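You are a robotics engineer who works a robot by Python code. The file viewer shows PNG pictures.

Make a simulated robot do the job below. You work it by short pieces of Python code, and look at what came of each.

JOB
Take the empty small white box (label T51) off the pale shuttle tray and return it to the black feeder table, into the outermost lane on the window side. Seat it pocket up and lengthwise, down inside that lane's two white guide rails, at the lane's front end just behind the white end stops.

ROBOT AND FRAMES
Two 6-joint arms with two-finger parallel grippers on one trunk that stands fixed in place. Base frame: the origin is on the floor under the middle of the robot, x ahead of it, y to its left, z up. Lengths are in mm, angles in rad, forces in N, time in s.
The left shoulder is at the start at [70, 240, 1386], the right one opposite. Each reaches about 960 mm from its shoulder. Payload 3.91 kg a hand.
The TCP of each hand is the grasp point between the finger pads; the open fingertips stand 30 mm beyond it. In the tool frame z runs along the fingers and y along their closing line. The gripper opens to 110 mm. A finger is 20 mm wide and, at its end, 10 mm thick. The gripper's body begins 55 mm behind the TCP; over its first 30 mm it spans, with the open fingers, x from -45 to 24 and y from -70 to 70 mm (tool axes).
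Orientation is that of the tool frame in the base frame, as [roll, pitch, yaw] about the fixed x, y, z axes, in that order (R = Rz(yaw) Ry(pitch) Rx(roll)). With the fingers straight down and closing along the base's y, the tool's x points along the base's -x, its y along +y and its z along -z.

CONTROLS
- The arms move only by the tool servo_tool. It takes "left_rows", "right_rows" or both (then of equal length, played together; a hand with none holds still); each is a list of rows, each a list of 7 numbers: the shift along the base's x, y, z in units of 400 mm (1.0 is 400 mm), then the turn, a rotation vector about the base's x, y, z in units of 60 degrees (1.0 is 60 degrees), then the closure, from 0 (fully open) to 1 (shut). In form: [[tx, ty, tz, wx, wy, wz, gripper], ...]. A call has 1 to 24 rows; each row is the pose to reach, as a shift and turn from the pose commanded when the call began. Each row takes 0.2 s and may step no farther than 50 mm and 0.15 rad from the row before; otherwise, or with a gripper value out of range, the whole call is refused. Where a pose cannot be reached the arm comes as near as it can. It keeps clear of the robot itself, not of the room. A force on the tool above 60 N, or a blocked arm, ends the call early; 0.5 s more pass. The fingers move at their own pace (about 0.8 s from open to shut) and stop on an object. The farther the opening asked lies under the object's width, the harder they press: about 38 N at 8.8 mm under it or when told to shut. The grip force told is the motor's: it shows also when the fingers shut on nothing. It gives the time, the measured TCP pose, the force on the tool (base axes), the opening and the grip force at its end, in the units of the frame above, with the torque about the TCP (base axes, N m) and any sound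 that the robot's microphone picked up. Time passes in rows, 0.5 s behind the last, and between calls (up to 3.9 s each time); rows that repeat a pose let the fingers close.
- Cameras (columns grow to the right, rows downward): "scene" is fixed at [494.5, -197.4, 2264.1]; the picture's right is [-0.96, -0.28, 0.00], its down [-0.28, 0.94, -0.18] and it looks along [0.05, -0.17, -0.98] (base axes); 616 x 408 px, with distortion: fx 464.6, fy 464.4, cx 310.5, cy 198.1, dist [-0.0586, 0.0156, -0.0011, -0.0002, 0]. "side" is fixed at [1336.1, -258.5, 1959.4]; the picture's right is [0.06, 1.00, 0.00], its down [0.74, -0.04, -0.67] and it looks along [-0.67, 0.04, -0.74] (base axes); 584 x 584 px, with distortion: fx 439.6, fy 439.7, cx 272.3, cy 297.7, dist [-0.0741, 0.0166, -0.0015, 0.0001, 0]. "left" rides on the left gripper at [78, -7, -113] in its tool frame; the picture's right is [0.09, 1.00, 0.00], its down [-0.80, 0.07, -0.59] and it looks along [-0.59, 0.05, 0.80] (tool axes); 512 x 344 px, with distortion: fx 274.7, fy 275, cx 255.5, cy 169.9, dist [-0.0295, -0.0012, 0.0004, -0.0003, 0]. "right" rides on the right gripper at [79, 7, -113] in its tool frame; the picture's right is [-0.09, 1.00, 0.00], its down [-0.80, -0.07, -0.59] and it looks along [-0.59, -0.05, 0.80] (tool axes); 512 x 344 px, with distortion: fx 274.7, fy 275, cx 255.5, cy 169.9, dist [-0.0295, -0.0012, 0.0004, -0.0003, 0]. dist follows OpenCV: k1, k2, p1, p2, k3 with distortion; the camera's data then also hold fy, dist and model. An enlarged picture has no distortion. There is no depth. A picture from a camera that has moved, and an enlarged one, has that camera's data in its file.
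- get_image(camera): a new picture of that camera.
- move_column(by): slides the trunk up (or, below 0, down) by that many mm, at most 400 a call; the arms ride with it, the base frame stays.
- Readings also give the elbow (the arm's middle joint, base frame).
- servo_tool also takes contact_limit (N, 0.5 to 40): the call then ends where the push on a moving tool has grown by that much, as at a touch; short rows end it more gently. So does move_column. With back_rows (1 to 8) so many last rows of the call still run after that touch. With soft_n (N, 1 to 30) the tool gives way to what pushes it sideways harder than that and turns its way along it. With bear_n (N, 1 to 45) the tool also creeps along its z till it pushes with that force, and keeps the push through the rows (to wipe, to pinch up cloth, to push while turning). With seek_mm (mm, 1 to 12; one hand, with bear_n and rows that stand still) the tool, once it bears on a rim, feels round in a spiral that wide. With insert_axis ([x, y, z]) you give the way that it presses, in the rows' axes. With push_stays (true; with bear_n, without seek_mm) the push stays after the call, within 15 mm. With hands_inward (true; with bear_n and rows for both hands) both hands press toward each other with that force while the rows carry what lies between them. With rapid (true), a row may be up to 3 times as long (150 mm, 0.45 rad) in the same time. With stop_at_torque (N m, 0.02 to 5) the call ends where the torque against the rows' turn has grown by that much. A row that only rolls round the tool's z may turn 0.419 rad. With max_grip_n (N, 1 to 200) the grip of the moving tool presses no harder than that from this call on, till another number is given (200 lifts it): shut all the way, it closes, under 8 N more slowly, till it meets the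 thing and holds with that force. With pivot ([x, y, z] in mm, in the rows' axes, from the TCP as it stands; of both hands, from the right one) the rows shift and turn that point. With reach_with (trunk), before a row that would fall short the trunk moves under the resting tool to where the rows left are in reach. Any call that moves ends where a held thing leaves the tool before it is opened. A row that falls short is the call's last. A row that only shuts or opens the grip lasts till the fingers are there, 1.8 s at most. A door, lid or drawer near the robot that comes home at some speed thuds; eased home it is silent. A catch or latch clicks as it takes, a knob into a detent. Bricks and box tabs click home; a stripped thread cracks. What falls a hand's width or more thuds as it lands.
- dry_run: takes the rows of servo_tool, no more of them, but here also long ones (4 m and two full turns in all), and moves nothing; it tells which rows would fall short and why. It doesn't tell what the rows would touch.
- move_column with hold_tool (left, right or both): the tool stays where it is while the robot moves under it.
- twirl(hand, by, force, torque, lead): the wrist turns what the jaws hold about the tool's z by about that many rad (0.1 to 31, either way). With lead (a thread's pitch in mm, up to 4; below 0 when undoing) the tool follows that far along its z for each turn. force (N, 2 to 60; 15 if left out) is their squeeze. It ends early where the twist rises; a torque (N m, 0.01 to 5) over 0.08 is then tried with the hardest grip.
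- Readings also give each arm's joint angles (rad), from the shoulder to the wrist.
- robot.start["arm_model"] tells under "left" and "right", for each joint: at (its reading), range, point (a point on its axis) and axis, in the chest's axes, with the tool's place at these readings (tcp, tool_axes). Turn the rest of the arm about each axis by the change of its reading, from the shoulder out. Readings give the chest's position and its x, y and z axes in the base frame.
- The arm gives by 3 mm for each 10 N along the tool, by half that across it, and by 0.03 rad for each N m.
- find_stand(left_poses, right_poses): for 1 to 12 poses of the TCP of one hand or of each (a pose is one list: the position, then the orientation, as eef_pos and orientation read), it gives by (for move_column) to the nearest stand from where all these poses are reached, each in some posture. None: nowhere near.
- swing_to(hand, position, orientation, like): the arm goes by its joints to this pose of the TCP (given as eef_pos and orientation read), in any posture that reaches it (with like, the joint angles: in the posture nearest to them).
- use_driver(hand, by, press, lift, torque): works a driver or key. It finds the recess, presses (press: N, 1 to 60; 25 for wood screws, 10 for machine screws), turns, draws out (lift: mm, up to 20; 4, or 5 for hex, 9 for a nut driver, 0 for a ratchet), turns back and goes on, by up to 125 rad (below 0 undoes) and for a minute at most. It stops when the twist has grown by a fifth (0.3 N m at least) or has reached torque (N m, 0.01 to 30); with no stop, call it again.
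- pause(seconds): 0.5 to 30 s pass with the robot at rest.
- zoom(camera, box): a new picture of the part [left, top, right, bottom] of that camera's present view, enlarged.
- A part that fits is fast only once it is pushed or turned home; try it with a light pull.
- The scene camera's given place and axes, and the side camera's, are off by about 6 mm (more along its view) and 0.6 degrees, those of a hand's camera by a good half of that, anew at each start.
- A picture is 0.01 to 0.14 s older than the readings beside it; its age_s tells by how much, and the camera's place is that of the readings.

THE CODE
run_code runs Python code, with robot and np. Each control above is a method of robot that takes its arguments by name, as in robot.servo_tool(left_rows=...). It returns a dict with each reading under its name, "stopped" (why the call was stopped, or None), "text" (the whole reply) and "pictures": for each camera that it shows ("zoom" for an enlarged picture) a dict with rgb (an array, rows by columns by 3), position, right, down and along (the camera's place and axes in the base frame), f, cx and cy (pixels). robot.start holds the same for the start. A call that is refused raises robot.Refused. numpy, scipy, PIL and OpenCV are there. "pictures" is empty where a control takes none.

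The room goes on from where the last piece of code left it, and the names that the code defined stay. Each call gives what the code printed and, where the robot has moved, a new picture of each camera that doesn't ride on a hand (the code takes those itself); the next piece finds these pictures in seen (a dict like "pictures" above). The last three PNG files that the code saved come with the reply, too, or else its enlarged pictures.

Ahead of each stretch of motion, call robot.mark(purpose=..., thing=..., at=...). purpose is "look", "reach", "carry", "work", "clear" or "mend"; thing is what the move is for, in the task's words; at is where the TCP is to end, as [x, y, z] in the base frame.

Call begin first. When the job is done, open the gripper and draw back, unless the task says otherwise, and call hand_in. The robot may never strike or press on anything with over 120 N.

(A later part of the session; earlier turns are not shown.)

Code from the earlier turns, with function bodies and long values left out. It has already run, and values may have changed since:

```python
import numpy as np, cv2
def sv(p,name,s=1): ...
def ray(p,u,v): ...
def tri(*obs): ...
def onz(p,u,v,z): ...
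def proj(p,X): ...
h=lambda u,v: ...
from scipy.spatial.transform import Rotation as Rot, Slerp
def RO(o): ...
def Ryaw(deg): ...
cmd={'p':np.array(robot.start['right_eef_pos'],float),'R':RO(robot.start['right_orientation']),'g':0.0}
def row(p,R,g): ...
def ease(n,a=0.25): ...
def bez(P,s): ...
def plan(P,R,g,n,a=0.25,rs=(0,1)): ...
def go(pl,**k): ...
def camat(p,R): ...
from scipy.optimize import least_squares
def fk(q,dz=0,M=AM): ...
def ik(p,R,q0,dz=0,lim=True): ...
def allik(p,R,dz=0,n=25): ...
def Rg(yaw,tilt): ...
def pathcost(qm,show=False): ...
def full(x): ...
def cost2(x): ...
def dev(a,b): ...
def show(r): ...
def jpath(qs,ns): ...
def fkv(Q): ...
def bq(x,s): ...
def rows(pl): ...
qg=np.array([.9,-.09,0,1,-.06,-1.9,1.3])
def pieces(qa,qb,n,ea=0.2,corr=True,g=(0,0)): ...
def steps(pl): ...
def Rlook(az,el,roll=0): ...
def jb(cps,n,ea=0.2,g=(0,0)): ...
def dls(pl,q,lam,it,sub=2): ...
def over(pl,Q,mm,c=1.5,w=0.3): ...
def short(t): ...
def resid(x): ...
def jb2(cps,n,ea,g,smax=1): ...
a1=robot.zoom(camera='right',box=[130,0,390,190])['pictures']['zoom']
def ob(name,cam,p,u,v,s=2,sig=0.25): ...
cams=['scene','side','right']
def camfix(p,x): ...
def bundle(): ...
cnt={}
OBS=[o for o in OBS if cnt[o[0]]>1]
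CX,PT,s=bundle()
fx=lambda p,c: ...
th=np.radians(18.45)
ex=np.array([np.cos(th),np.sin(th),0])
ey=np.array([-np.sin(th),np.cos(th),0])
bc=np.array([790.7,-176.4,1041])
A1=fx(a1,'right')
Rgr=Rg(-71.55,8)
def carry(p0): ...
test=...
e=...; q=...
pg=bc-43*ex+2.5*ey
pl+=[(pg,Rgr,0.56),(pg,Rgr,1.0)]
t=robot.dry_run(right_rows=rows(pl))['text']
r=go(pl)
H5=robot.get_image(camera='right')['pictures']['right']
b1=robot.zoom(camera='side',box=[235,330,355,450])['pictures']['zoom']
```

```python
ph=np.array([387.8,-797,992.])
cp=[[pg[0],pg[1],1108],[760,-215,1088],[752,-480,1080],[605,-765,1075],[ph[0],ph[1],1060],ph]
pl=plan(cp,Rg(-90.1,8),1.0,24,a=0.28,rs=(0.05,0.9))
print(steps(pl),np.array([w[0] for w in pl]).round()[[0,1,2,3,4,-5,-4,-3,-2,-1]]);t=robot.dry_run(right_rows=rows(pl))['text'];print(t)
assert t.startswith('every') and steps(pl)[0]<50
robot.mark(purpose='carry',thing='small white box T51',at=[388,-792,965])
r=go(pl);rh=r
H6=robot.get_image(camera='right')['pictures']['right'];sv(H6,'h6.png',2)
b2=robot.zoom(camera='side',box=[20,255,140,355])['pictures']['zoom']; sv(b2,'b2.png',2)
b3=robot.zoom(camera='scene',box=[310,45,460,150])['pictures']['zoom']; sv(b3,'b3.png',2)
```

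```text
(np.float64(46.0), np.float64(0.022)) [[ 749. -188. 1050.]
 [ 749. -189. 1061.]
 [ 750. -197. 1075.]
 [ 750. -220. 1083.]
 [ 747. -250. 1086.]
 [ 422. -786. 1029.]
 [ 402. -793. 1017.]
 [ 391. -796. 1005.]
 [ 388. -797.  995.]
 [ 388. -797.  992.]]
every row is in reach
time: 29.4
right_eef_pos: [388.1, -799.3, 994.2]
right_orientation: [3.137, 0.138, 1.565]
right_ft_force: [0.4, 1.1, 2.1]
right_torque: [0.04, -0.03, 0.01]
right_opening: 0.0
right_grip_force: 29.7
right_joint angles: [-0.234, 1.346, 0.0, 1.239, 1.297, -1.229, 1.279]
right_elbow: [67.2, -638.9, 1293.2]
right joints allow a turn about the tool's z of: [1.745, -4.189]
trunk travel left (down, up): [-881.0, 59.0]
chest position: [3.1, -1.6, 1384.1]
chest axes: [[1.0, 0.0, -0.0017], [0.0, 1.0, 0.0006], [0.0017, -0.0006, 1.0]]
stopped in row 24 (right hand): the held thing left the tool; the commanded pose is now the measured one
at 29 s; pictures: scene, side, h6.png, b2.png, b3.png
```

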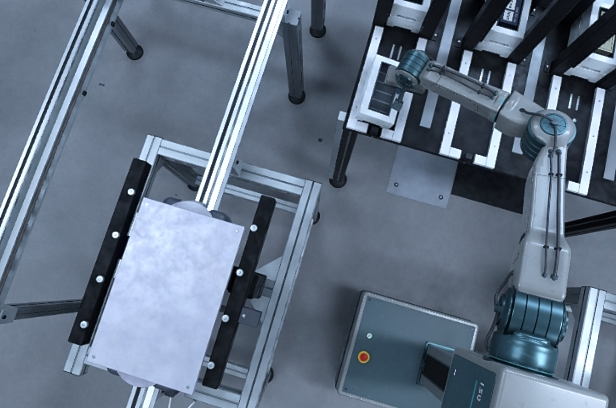

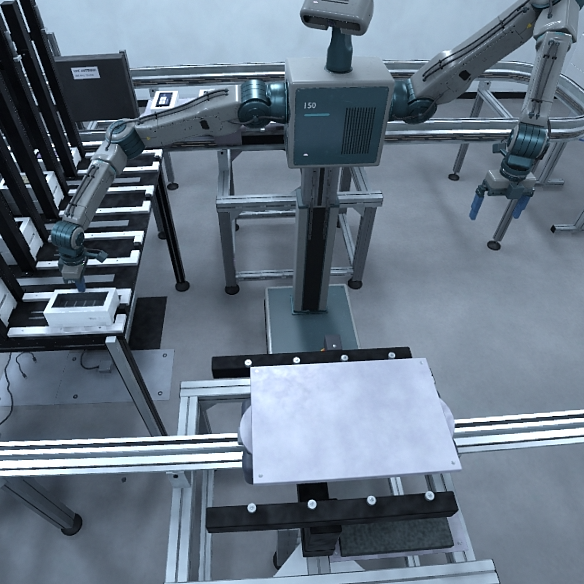

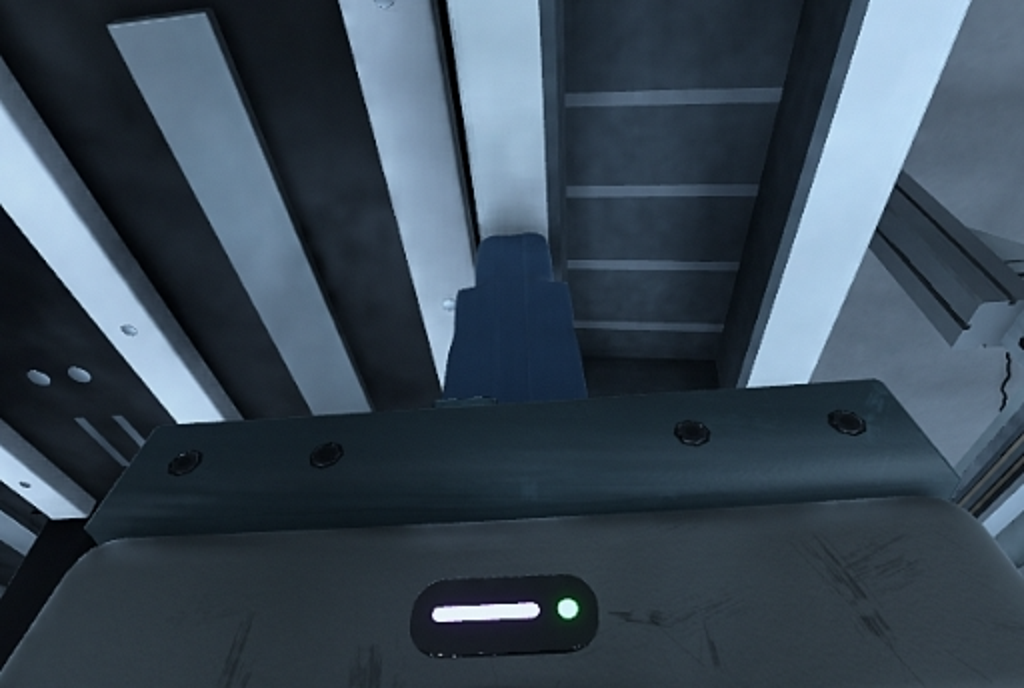

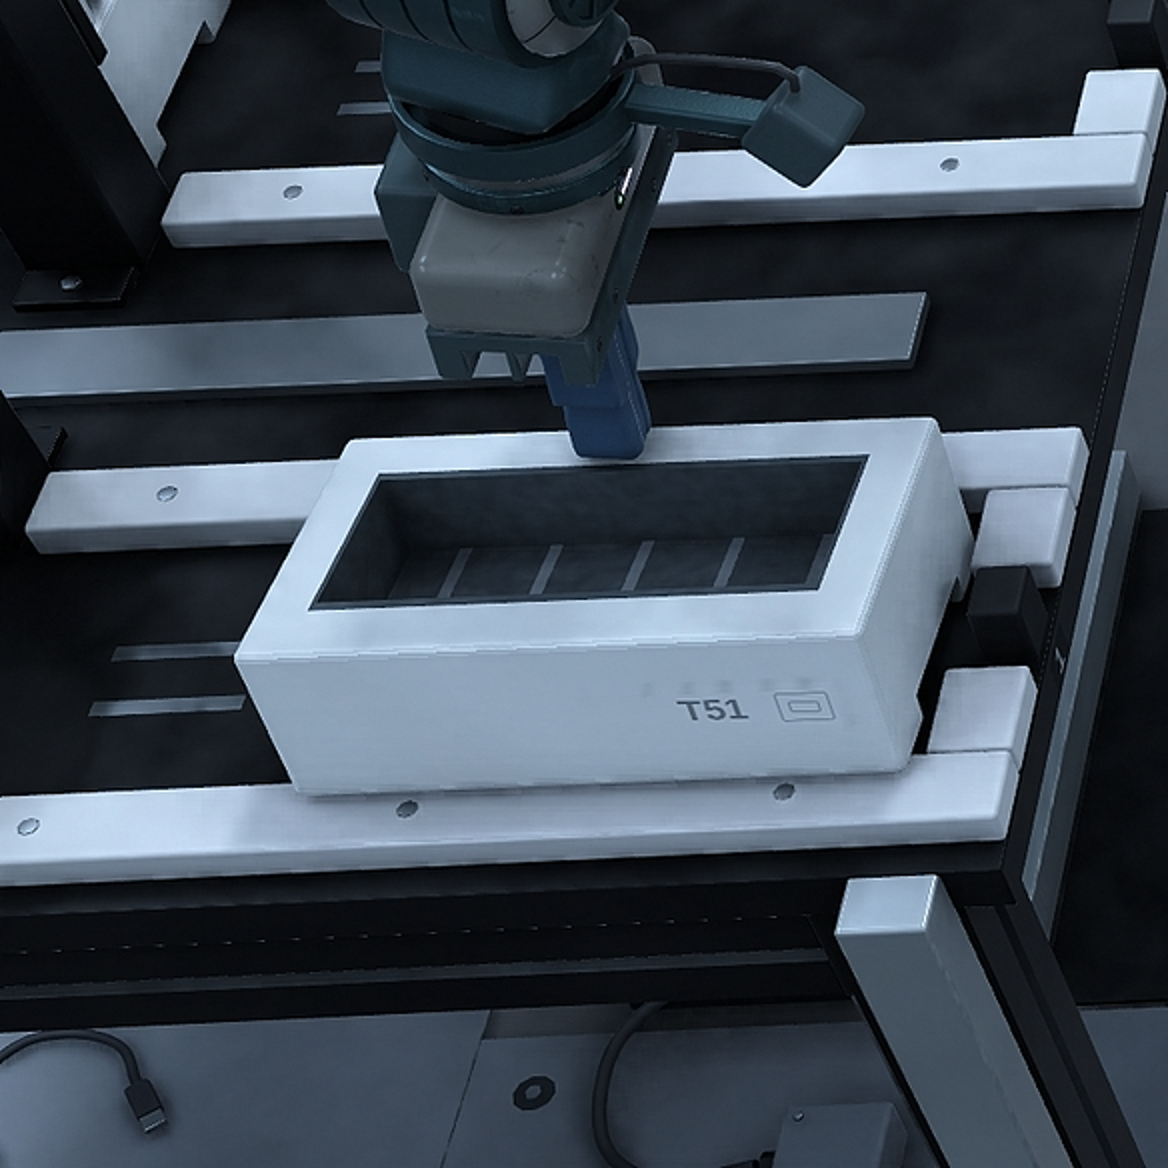

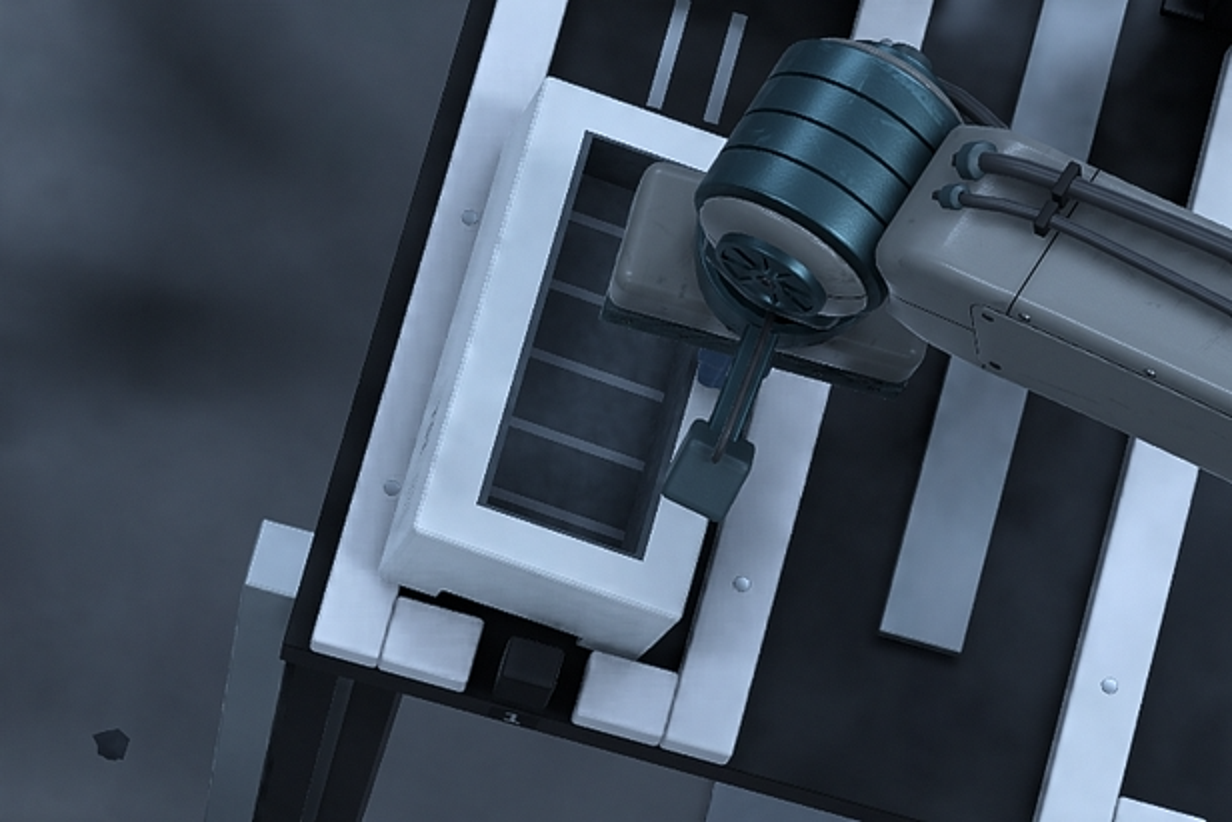

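```python
B2=fx(b2,'side');B3=fx(b3,'scene');HH=fx(H6,'right')
pw,pl_=33.7,79.65
mod={'++':[pw,pl_,62],'+-':[pw,-pl_,62],'-+':[-pw,pl_,62],'--':[-pw,-pl_,62]}
def fitbox(obs,x0):
    def res(x):
        R=Rot.from_rotvec(x[3:]);return np.concatenate([(proj(p,x[:3]+R.apply(mod[k] if isinstance(k,str) else k))-np.array(uv))*1400/p['f'] for p,k,uv in obs])
    s=least_squares(res,np.r_[x0,0,0,0]);print('box origin',s.x[:3],'rot deg',np.degrees(s.x[3:]),'res',np.abs(s.fun).max());return s.x
o=[(B3,'+-',h(586,130)),(B3,'++',h(477,505)),(B3,'-+',h(643,560)),(B2,'+-',h(308,610)),(B2,'++',h(819,590)),(B2,'-+',h(868,455)),(B2,'--',h(379,474))]
xb=fitbox(o,[440,-800,905]);Rb=Rot.from_rotvec(xb[3:])
for c in([54.3,96.5,0],[54.3,-96.5,0],[-54.3,96.5,0],[-54.3,-96.5,0],[-42.4,0,60],[-42.4,0,45],[54.3,96.5,60]):
    X=xb[:3]+Rb.apply(c);print(c,X,proj(B2,X)*2,proj(B3,X)*2)
print('screws',tri((B3,*h(392,486)),(B2,*h(784,791))),tri((B3,*h(470,217)),(B2,*h(407,808))))
print('hand cam screws',onz(HH,*h(449,304),914.3),onz(HH,*h(385,2),914.3))
for uv in[(432,0),(473,250)]: print('rail inner edge',onz(HH,*h(*uv),913.5))
for uv in[(446,0),(478,230),(540,0),(548,230),(563,0)]: print('box edge',onz(HH,*h(*uv),960))
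print(r['text'])
```

```text
box origin [ 443.3  -796.9   907.35] rot deg [ 0.07 -8.   -0.34] res 0.46535172821227494
[54.3, 96.5, 0] [ 497.64 -700.72  915.06] [905.31 773.59] [376.32 576.97]
[54.3, -96.5, 0] [ 496.51 -893.72  914.75] [298.57 798.82] [504.84 140.97]
[-54.3, 96.5, 0] [ 390.1  -700.07  899.96] [978.33 553.33] [632.76 663.9 ]
[-54.3, -96.5, 0] [ 388.97 -893.07  899.65] [407.84 576.15] [754.66 228.84]
[-42.4, 0, 60] [ 392.97 -796.69  960.87] [632.69 451.58] [714.82 381.02]
[-42.4, 0, 45] [ 395.06 -796.68  946.02] [645.85 486.34] [702.45 394.78]
[54.3, 96.5, 60] [ 489.29 -700.77  974.48] [857.65 635.6 ] [412.58 528.82]
screws (array([ 501.91, -739.12,  914.41]), [0.2, 0.2]) (array([ 501.8 , -858.41,  914.22]), [0.0, 0.0])
hand cam screws [ 355.12 -860.85  914.3 ] [ 355.77 -743.04  914.3 ]
rail inner edge [ 369.54 -744.06  913.5 ]
rail inner edge [ 369.46 -834.02  913.5 ]
box edge [ 378.53 -734.69  960.  ]
box edge [ 377.82 -794.86  960.  ]
box edge [ 399.3  -736.63  960.  ]
box edge [ 398.47 -796.94  960.  ]
box edge [ 404.41 -737.09  960.  ]
time: 29.4
left_eef_pos: [450.7, 377.4, 1269.2]
left_orientation: [3.14, -0.003, -3.141]
left_ft_force: [0.5, -1.0, -0.3]
left_torque: [0.0, 0.01, 0.0]
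left_opening: 109.9
left_grip_force: 0.2
left_joint angles: [-0.319, 2.515, 0.0, 2.133, 2.285, -0.829, 0.438]
left_elbow: [196.7, 480.2, 1695.8]
right_eef_pos: [388.1, -799.3, 994.2]
right_orientation: [3.137, 0.138, 1.565]
right_ft_force: [0.4, 1.1, 2.1]
right_torque: [0.04, -0.03, 0.01]
right_opening: 0.0
right_grip_force: 29.7
right_joint angles: [-0.234, 1.346, 0.0, 1.239, 1.297, -1.229, 1.279]
right_elbow: [67.2, -638.9, 1293.2]
right joints allow a turn about the tool's z of: [1.745, -4.189]
trunk travel left (down, up): [-881.0, 59.0]
chest position: [3.1, -1.6, 1384.1]
chest axes: [[1.0, 0.0, -0.0017], [0.0, 1.0, 0.0006], [0.0017, -0.0006, 1.0]]
stopped in row 24 (right hand): the held thing left the tool; the commanded pose is now the measured one
at 29 s; pictures: none, as the robot has not moved
```

```python
off=np.array([-3.0,-3.3,0])
Rt8=Rot.from_euler('y',-8,degrees=True)*Rg(-90.3,8)
pg2=xb[:3]+Rb.apply([-42.4,2.5,65.5])+off
pup=xb[:3]+Rb.apply([-42.4,2.5,100])+off
print(cmd['p'],pup,pg2)
c0=dict(cmd)
pl=plan([pup],Rt8,1.0,2,a=0.3)+[(pup,Rt8,0.58)]
cmd.update(p=pup,R=Rt8,g=0.58);pl+=plan([pg2],Rt8,0.58,5,a=0.35)+[(pg2,Rt8,0.58),(pg2,Rt8,1.0)];cmd.update(c0)
print(steps(pl));t=robot.dry_run(right_rows=rows(pl))['text'];print(t)
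assert t.startswith('every')
robot.mark(purpose='mend',thing='small white box T51',at=[float(x) for x in pg2])
r=go(pl);rg2=r
H7=robot.get_image(camera='right')['pictures']['right'];sv(H7,'h7.png',2)
b2=robot.zoom(camera='side',box=[20,255,140,355])['pictures']['zoom']; sv(b2,'b2.png',2)
b3=robot.zoom(camera='scene',box=[310,45,460,150])['pictures']['zoom']; sv(b3,'b3.png',2)
```

```text
[ 388.1 -799.3  994.2] [ 384.42 -797.52 1000.49] [ 389.22 -797.49  966.32]
(np.float64(10.6), np.float64(0.068))
right hand would fall short: row 2, 3, 4, 5 (row 2: the arm can't take that pose from this posture; short by 3.0 mm and 0.052 rad; another posture of the arm reaches the last pose; with reach_with the robot looks for a place from which the rows are in reach)
Traceback (most recent call last):
  File "code37", line 11, in <module>
    assert t.startswith('every')
           ~~~~~~~~~~~~^^^^^^^^^
AssertionError
at 29 s; pictures: scene, side
```

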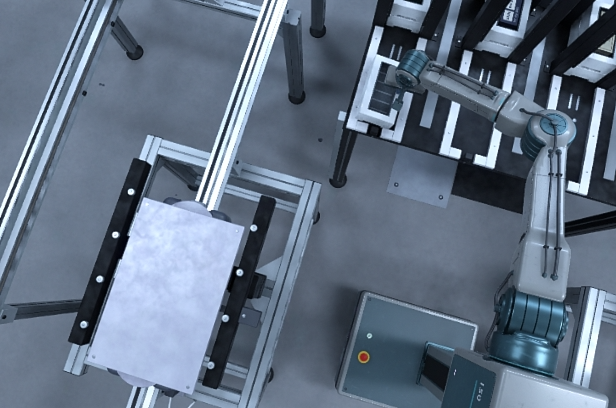

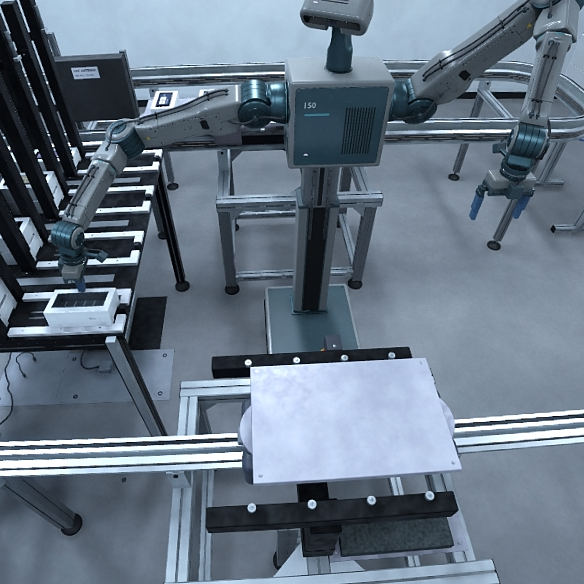

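```python
Rt8=Rot.from_euler('y',-8,degrees=True)*Rg(-90.3,0);Rt4=Rot.from_euler('y',-4,degrees=True)*Rg(-90.3,4)
pg2=xb[:3]+Rb.apply([-42.4,0,65.0])+off
pup=np.array([386.5,-800.5,1001.])
c0=dict(cmd)
pl=plan([pup],Rt4,1.0,2,a=0.3)+[(pup,Rt4,0.58)]
cmd.update(p=pup,R=Rt4,g=0.58);pl+=plan([pg2],Rt8,0.58,5,a=0.35)+[(pg2,Rt8,0.58),(pg2,Rt8,1.0)];cmd.update(c0)
tail=[(pg2+[-13,0,0],Rt8,1),(np.array([385,-797,965.]),Rg(-90.2,0),1),(np.array([390,-797,1010.]),Rg(-90.2,0),.5),(np.array([470,-730,1050.]),Rg(-90.2,0),.5),(np.array([540,-640,1060.]),Rg(-90.2,0),0)]
print(steps(pl));t=robot.dry_run(right_rows=rows(pl+tail))['text'];print(t)
q=np.array(rh['right_joint angles'])
for p,R,_ in pl+tail:
    q,e=ik(p,R,q);print(p.round(),q,round(e,1))
assert t.startswith('every')
robot.mark(purpose='mend',thing='small white box T51',at=[float(x) for x in pg2])
r=go(pl);rg2=r
H7=robot.get_image(camera='right')['pictures']['right'];sv(H7,'h7.png',2)
b2=robot.zoom(camera='side',box=[20,255,140,355])['pictures']['zoom']; sv(b2,'b2.png',2)
b3=robot.zoom(camera='scene',box=[310,45,460,150])['pictures']['zoom']; sv(b3,'b3.png',2)
```

```text
(np.float64(10.9), np.float64(0.047))
every row is in reach
[ 387. -800.  998.] [-0.25  1.36  0.    1.22  1.37 -1.19  1.25] 0.0
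[ 386. -800. 1001.] [-0.32  1.4   0.    1.22  1.49 -1.13  1.22] 0.0
[ 386. -800. 1001.] [-0.32  1.4   0.    1.22  1.49 -1.13  1.22] 0.0
[ 387. -800.  998.] [-0.31  1.39  0.    1.21  1.48 -1.13  1.21] 0.0
[ 387. -800.  989.] [-0.28  1.36  0.    1.19  1.47 -1.13  1.18] 0.0
[ 388. -800.  978.] [-0.24  1.32  0.    1.16  1.47 -1.13  1.14] 0.0
[ 389. -800.  969.] [-0.22  1.29  0.    1.13  1.47 -1.13  1.11] 0.0
[ 389. -800.  966.] [-0.21  1.28  0.    1.13  1.47 -1.13  1.1 ] 0.0
[ 389. -800.  966.] [-0.21  1.28  0.    1.13  1.47 -1.13  1.1 ] 0.0
[ 389. -800.  966.] [-0.21  1.28  0.    1.13  1.47 -1.13  1.1 ] 0.0
[ 376. -800.  966.] [-0.33  1.34  0.    1.15  1.57 -1.05  1.1 ] 0.0
[ 385. -797.  965.] [-0.06  1.21  0.    1.09  1.27 -1.35  1.11] 0.0
[ 390. -797. 1010.] [-0.11  1.31  0.    1.15  1.38 -1.36  1.16] 0.0
[ 470. -730. 1050.] [ 0.24  1.12  0.    1.25  1.07 -1.66  1.28] 0.0
[ 540. -640. 1060.] [ 0.45  0.88  0.    1.33  0.81 -1.86  1.38] 0.0
time: 33.6
right_eef_pos: [390.2, -798.2, 965.4]
right_orientation: [3.009, 0.0, 1.565]
right_ft_force: [-0.7, -0.4, -0.9]
right_mean force: [-0.16, -0.05, 0.29]
right_torque: [0.02, 0.03, -0.01]
right_opening: 23.7
right_grip_force: 37.9
right_joint angles: [-0.25, 1.309, 0.0, 1.147, 1.497, -1.112, 1.117]
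right_elbow: [61.9, -639.3, 1279.1]
right joints allow a turn about the tool's z of: [1.745, -4.014]
trunk travel left (down, up): [-881.0, 59.0]
chest position: [3.2, -1.7, 1384.6]
chest axes: [[1.0, 0.0, -0.0021], [0.0, 1.0, 0.0015], [0.0021, -0.0015, 1.0]]
at 34 s; pictures: scene, side, h7.png, b2.png, b3.png
```

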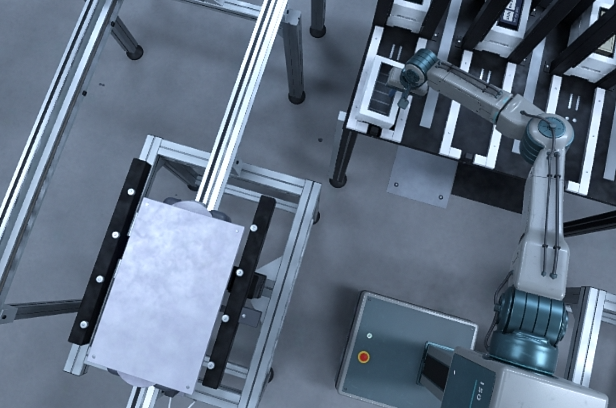

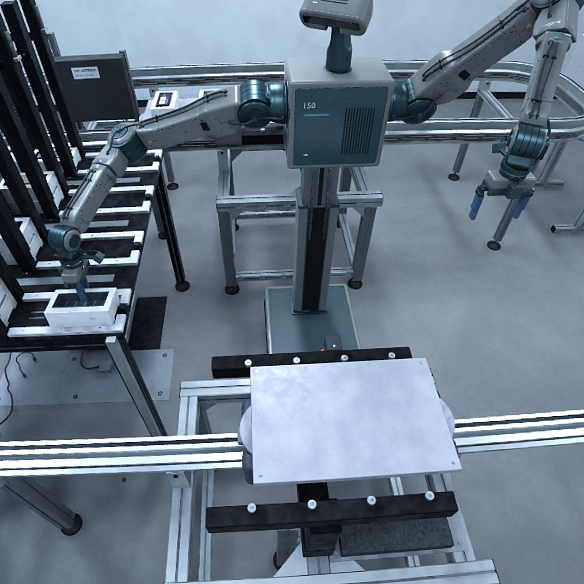

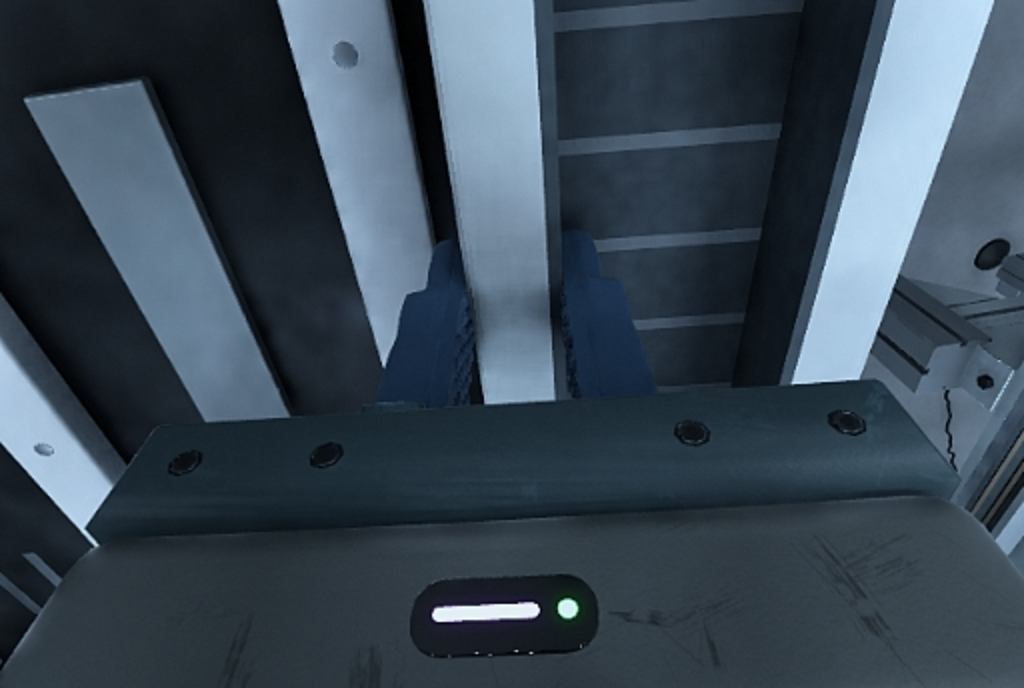

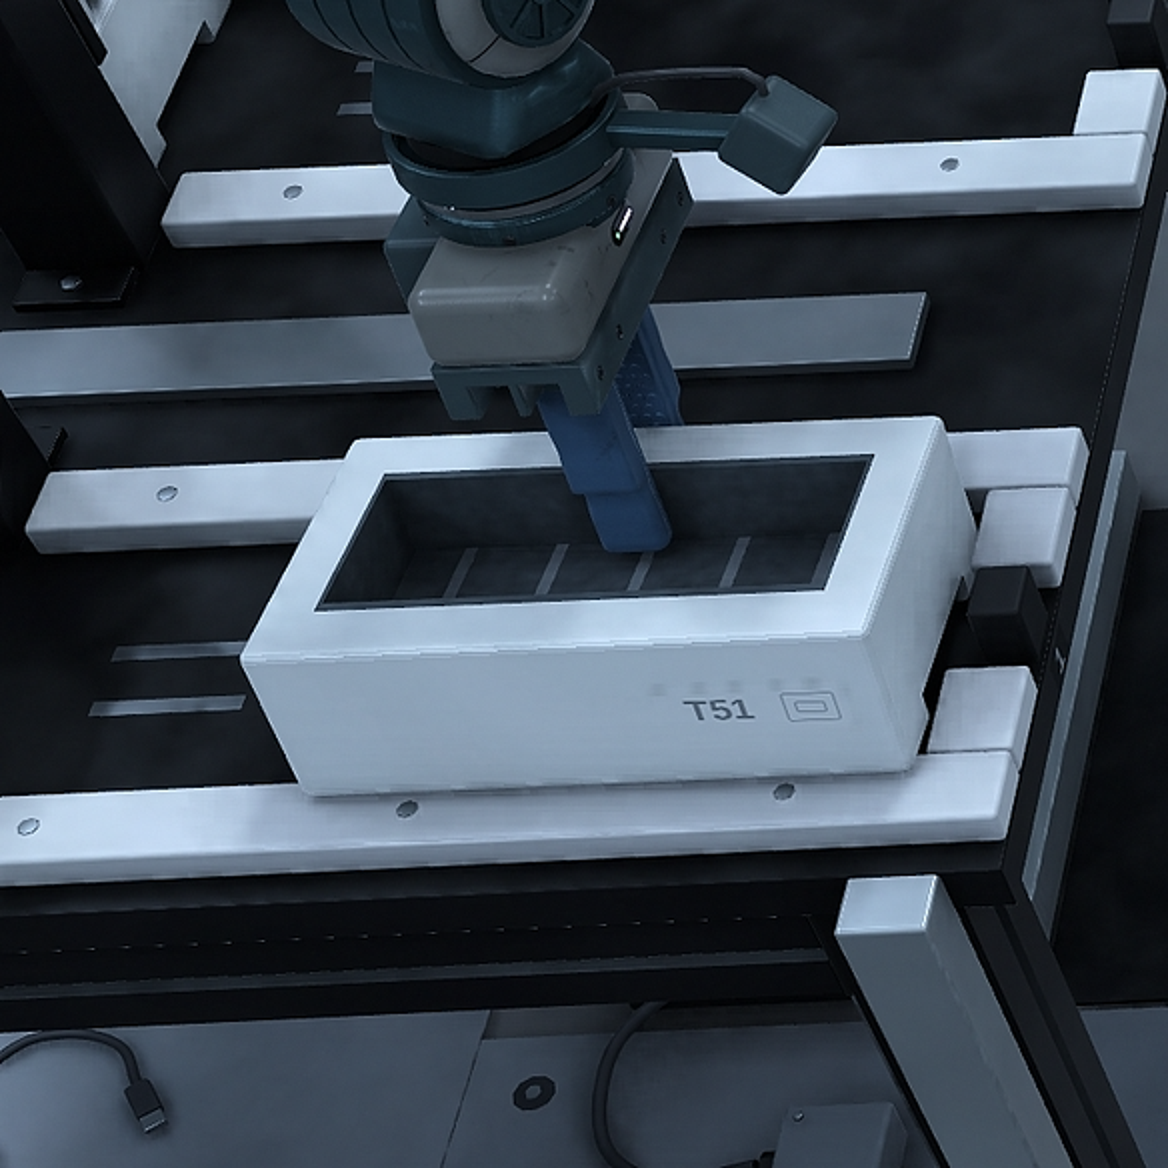

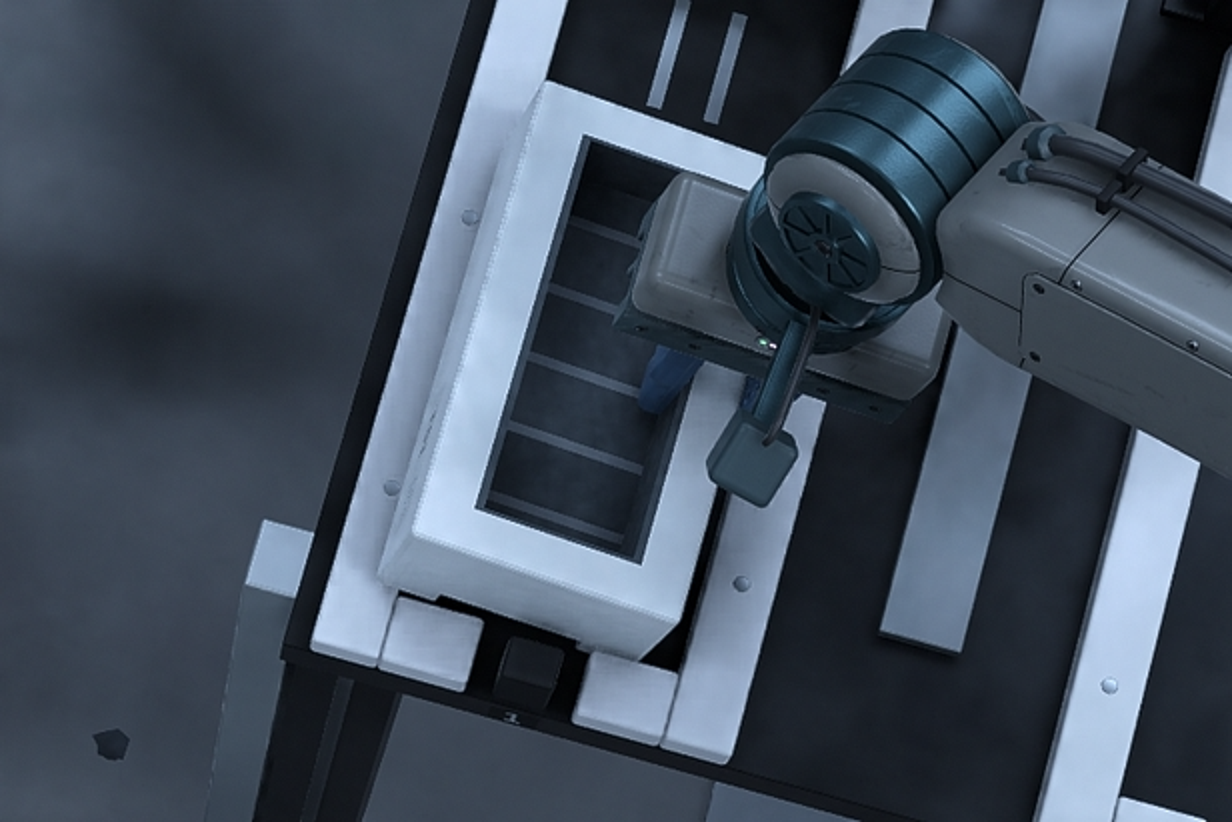

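```python
c0=dict(cmd);ps=pg2+[-13,-1.2,0];pf=ps+[9.0,0,-1.0];Rf=Rg(-90.1,0)
pl=plan([ps],Rt8,1.0,4,a=0.3)
cmd.update(p=ps);pl+=plan([pf],Rf,1.0,5,a=0.35);cmd.update(c0)
print(steps(pl));t=robot.dry_run(right_rows=rows(pl))['text'];print(t)
assert t.startswith('every')
robot.mark(purpose='mend',thing='small white box T51',at=[float(x) for x in pf])
r=go(pl,contact_limit=25);rs=r
H8=robot.get_image(camera='right')['pictures']['right'];sv(H8,'h8.png',2)
b2=robot.zoom(camera='side',box=[20,255,140,355])['pictures']['zoom']; sv(b2,'b2.png',2)
b3=robot.zoom(camera='scene',box=[310,45,460,150])['pictures']['zoom']; sv(b3,'b3.png',2)
```

```text
(np.float64(4.6), np.float64(0.043))
every row is in reach
time: 36.0
right_eef_pos: [385.5, -799.9, 965.5]
right_orientation: [-3.135, 0.002, 1.568]
right_ft_force: [0.5, 0.2, 0.7]
right_torque: [-0.01, 0.13, -0.02]
right_opening: 23.7
right_grip_force: 38.3
right_joint angles: [-0.079, 1.222, 0.0, 1.093, 1.288, -1.342, 1.114]
right_elbow: [79.6, -623.6, 1242.8]
right joints allow a turn about the tool's z of: [1.745, -4.014]
trunk travel left (down, up): [-881.0, 59.0]
chest position: [3.1, -1.5, 1384.7]
chest axes: [[1.0, 0.0, -0.002], [0.0, 1.0, 0.0014], [0.002, -0.0014, 1.0]]
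at 36 s; pictures: scene, side, h8.png, b2.png, b3.png
```

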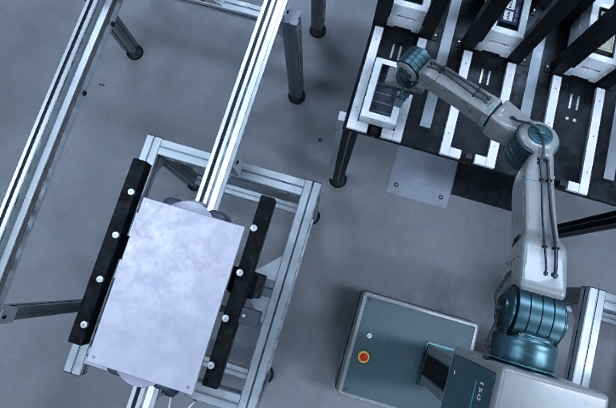

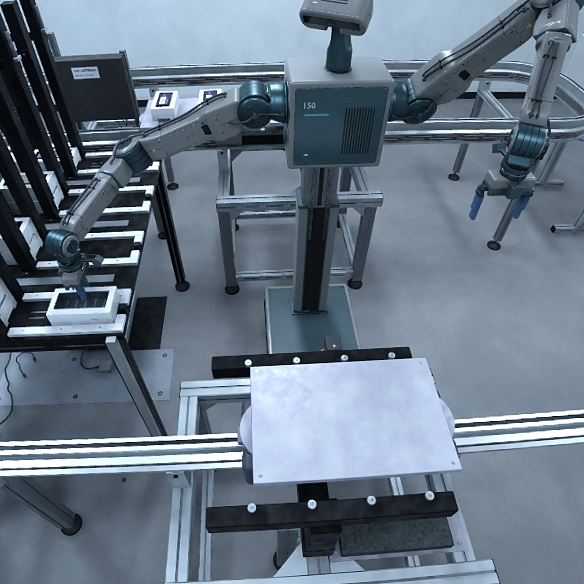

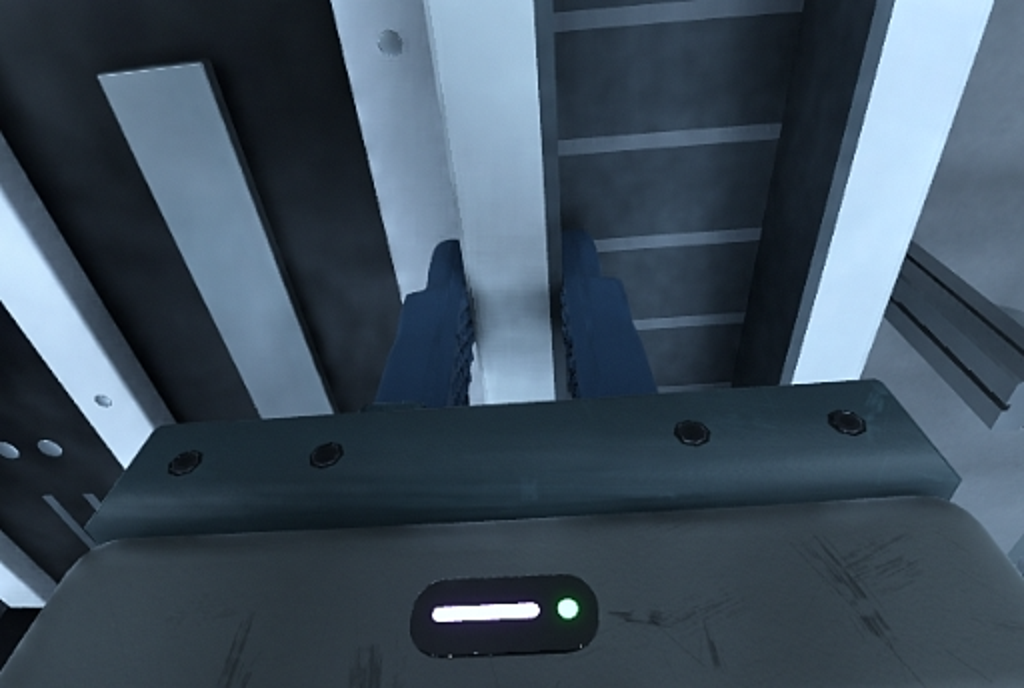

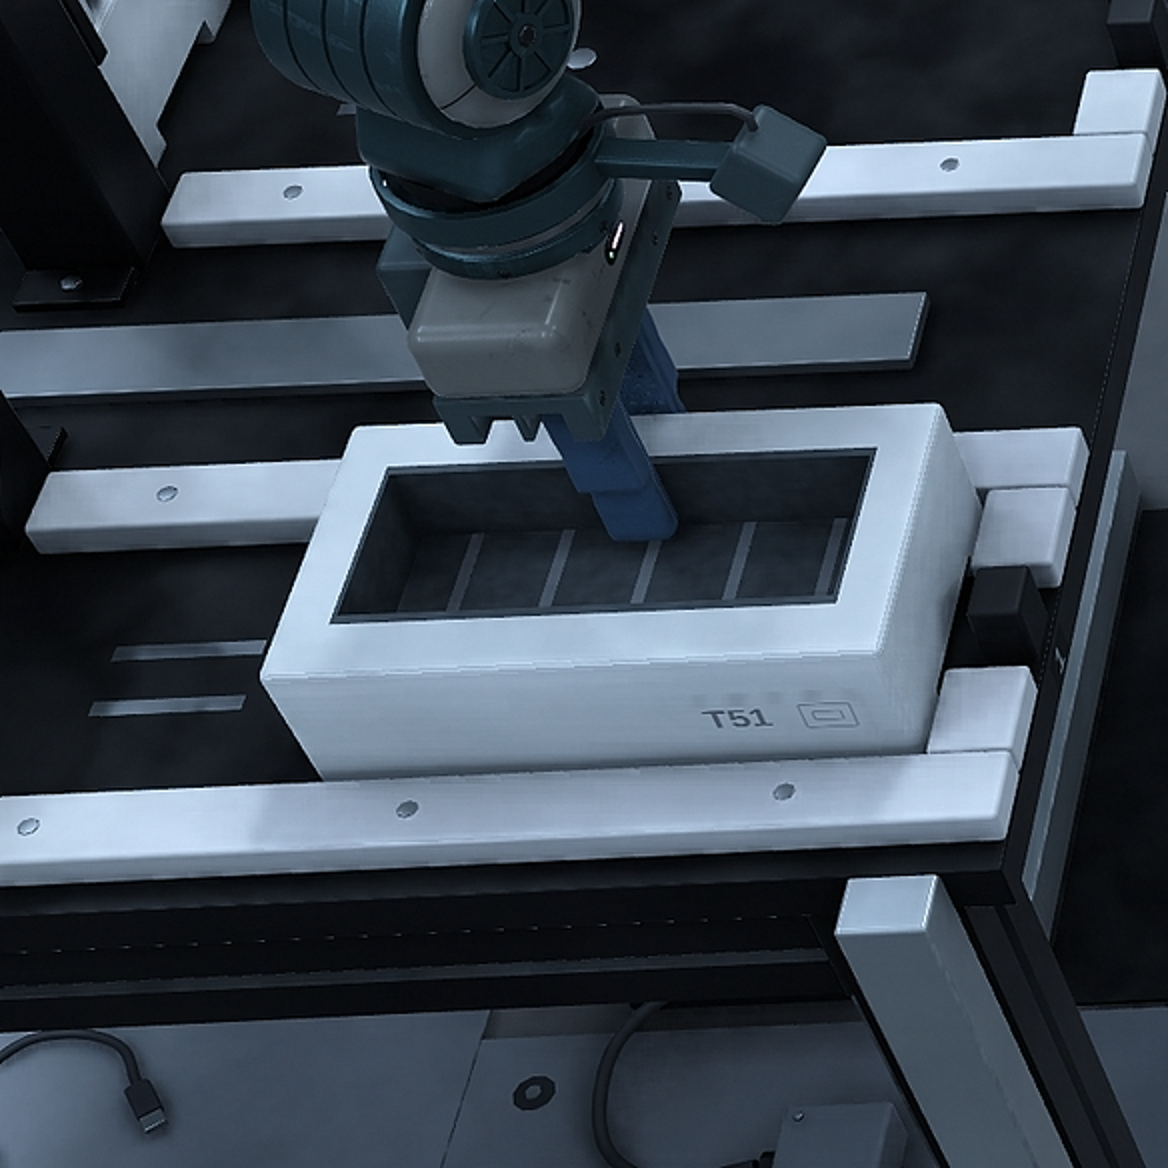

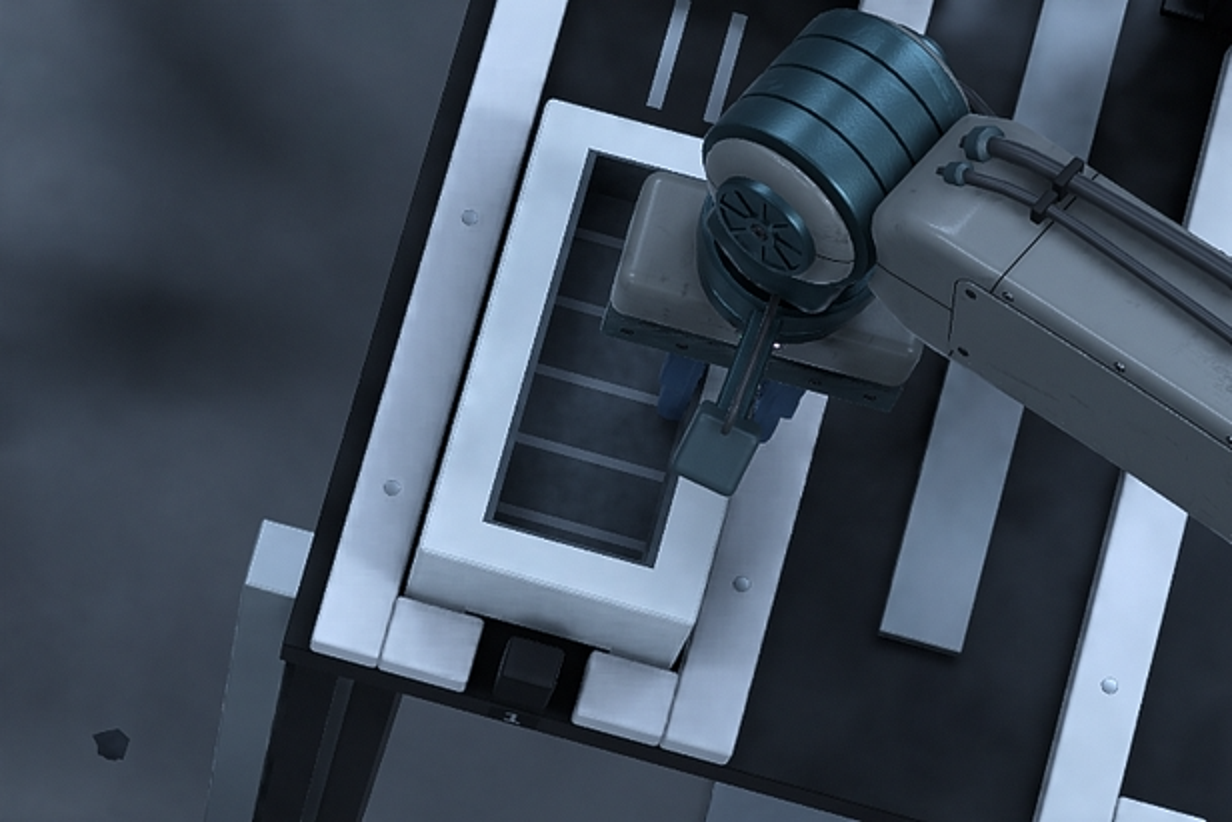

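```python
o=[(B3,'+-',h(589,149)),(B3,'++',h(484,520)),(B3,'-+',h(654,568)),(B2,'+-',h(330,624)),(B2,'++',h(836,603)),(B2,'-+',h(876,448)),(B2,'--',h(387,467))]
xb2=fitbox(o,[430,-800,900]);Rb2=Rot.from_rotvec(xb2[3:])
for c in([54.3,96.5,0],[54.3,-96.5,0],[-54.3,96.5,0],[-54.3,-96.5,0]): print(xb2[:3]+Rb2.apply(c))
```

```text
box origin [ 430.21 -795.71  900.25] rot deg [ 0.09  0.18 -0.14] res 0.4808937490913579
[ 484.74 -699.34  900.23]
[ 484.28 -892.34  899.92]
[ 376.14 -699.08  900.58]
[ 375.68 -892.08  900.26]
at 36 s; pictures: none, as the robot has not moved
```

```python
c0=dict(cmd);pe=np.array([470,-690,1115.])
pl=[(pf,Rf,0.55)];cmd.update(g=0.55)
up=plan([[pf[0],pf[1],1040],[pf[0],pf[1],1050],pe],Rf,0.55,10,a=0.35);cmd.update(c0)
pl+=[(p,R,0.55 if p[2]<1030 else 0.0) for p,R,g in up]
print(steps(pl),np.array([w[0] for w in pl]).round());t=robot.dry_run(right_rows=rows(pl))['text'];print(t)
assert t.startswith('every')
robot.mark(purpose='clear',thing='small white box T51',at=[float(x) for x in pe])
r=go(pl)
H9=robot.get_image(camera='right')['pictures']['right'];sv(H9,'h9.png',2)
b2=robot.zoom(camera='side',box=[20,255,140,355])['pictures']['zoom']; sv(b2,'b2.png',2)
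b3=robot.zoom(camera='scene',box=[310,45,460,150])['pictures']['zoom']; sv(b3,'b3.png',2)
```

```text
(np.float64(34.6), np.float64(0.0)) [[ 385. -801.  965.]
 [ 385. -801.  970.]
 [ 385. -801.  985.]
 [ 386. -800. 1009.]
 [ 394. -790. 1040.]
 [ 410. -769. 1063.]
 [ 428. -746. 1081.]
 [ 446. -722. 1096.]
 [ 459. -704. 1107.]
 [ 467. -694. 1113.]
 [ 470. -690. 1115.]]
every row is in reach
time: 39.2
right_eef_pos: [471.2, -689.1, 1116.3]
right_orientation: [3.14, 0.005, 1.569]
right_ft_force: [-0.4, -0.4, 0.0]
right_torque: [0.03, 0.02, 0.0]
right_opening: 110.1
right_grip_force: 0.1
right_joint angles: [0.19, 1.244, 0.0, 1.456, 1.22, -1.719, 1.461]
right_elbow: [115.7, -629.1, 1258.2]
right joints allow a turn about the tool's z of: [1.396, -4.363]
trunk travel left (down, up): [-881.0, 59.0]
chest position: [3.0, -1.7, 1385.8]
chest axes: [[1.0, 0.0001, -0.002], [-0.0001, 1.0, 0.001], [0.002, -0.001, 1.0]]
at 39 s; pictures: scene, side, h9.png, b2.png, b3.png
```

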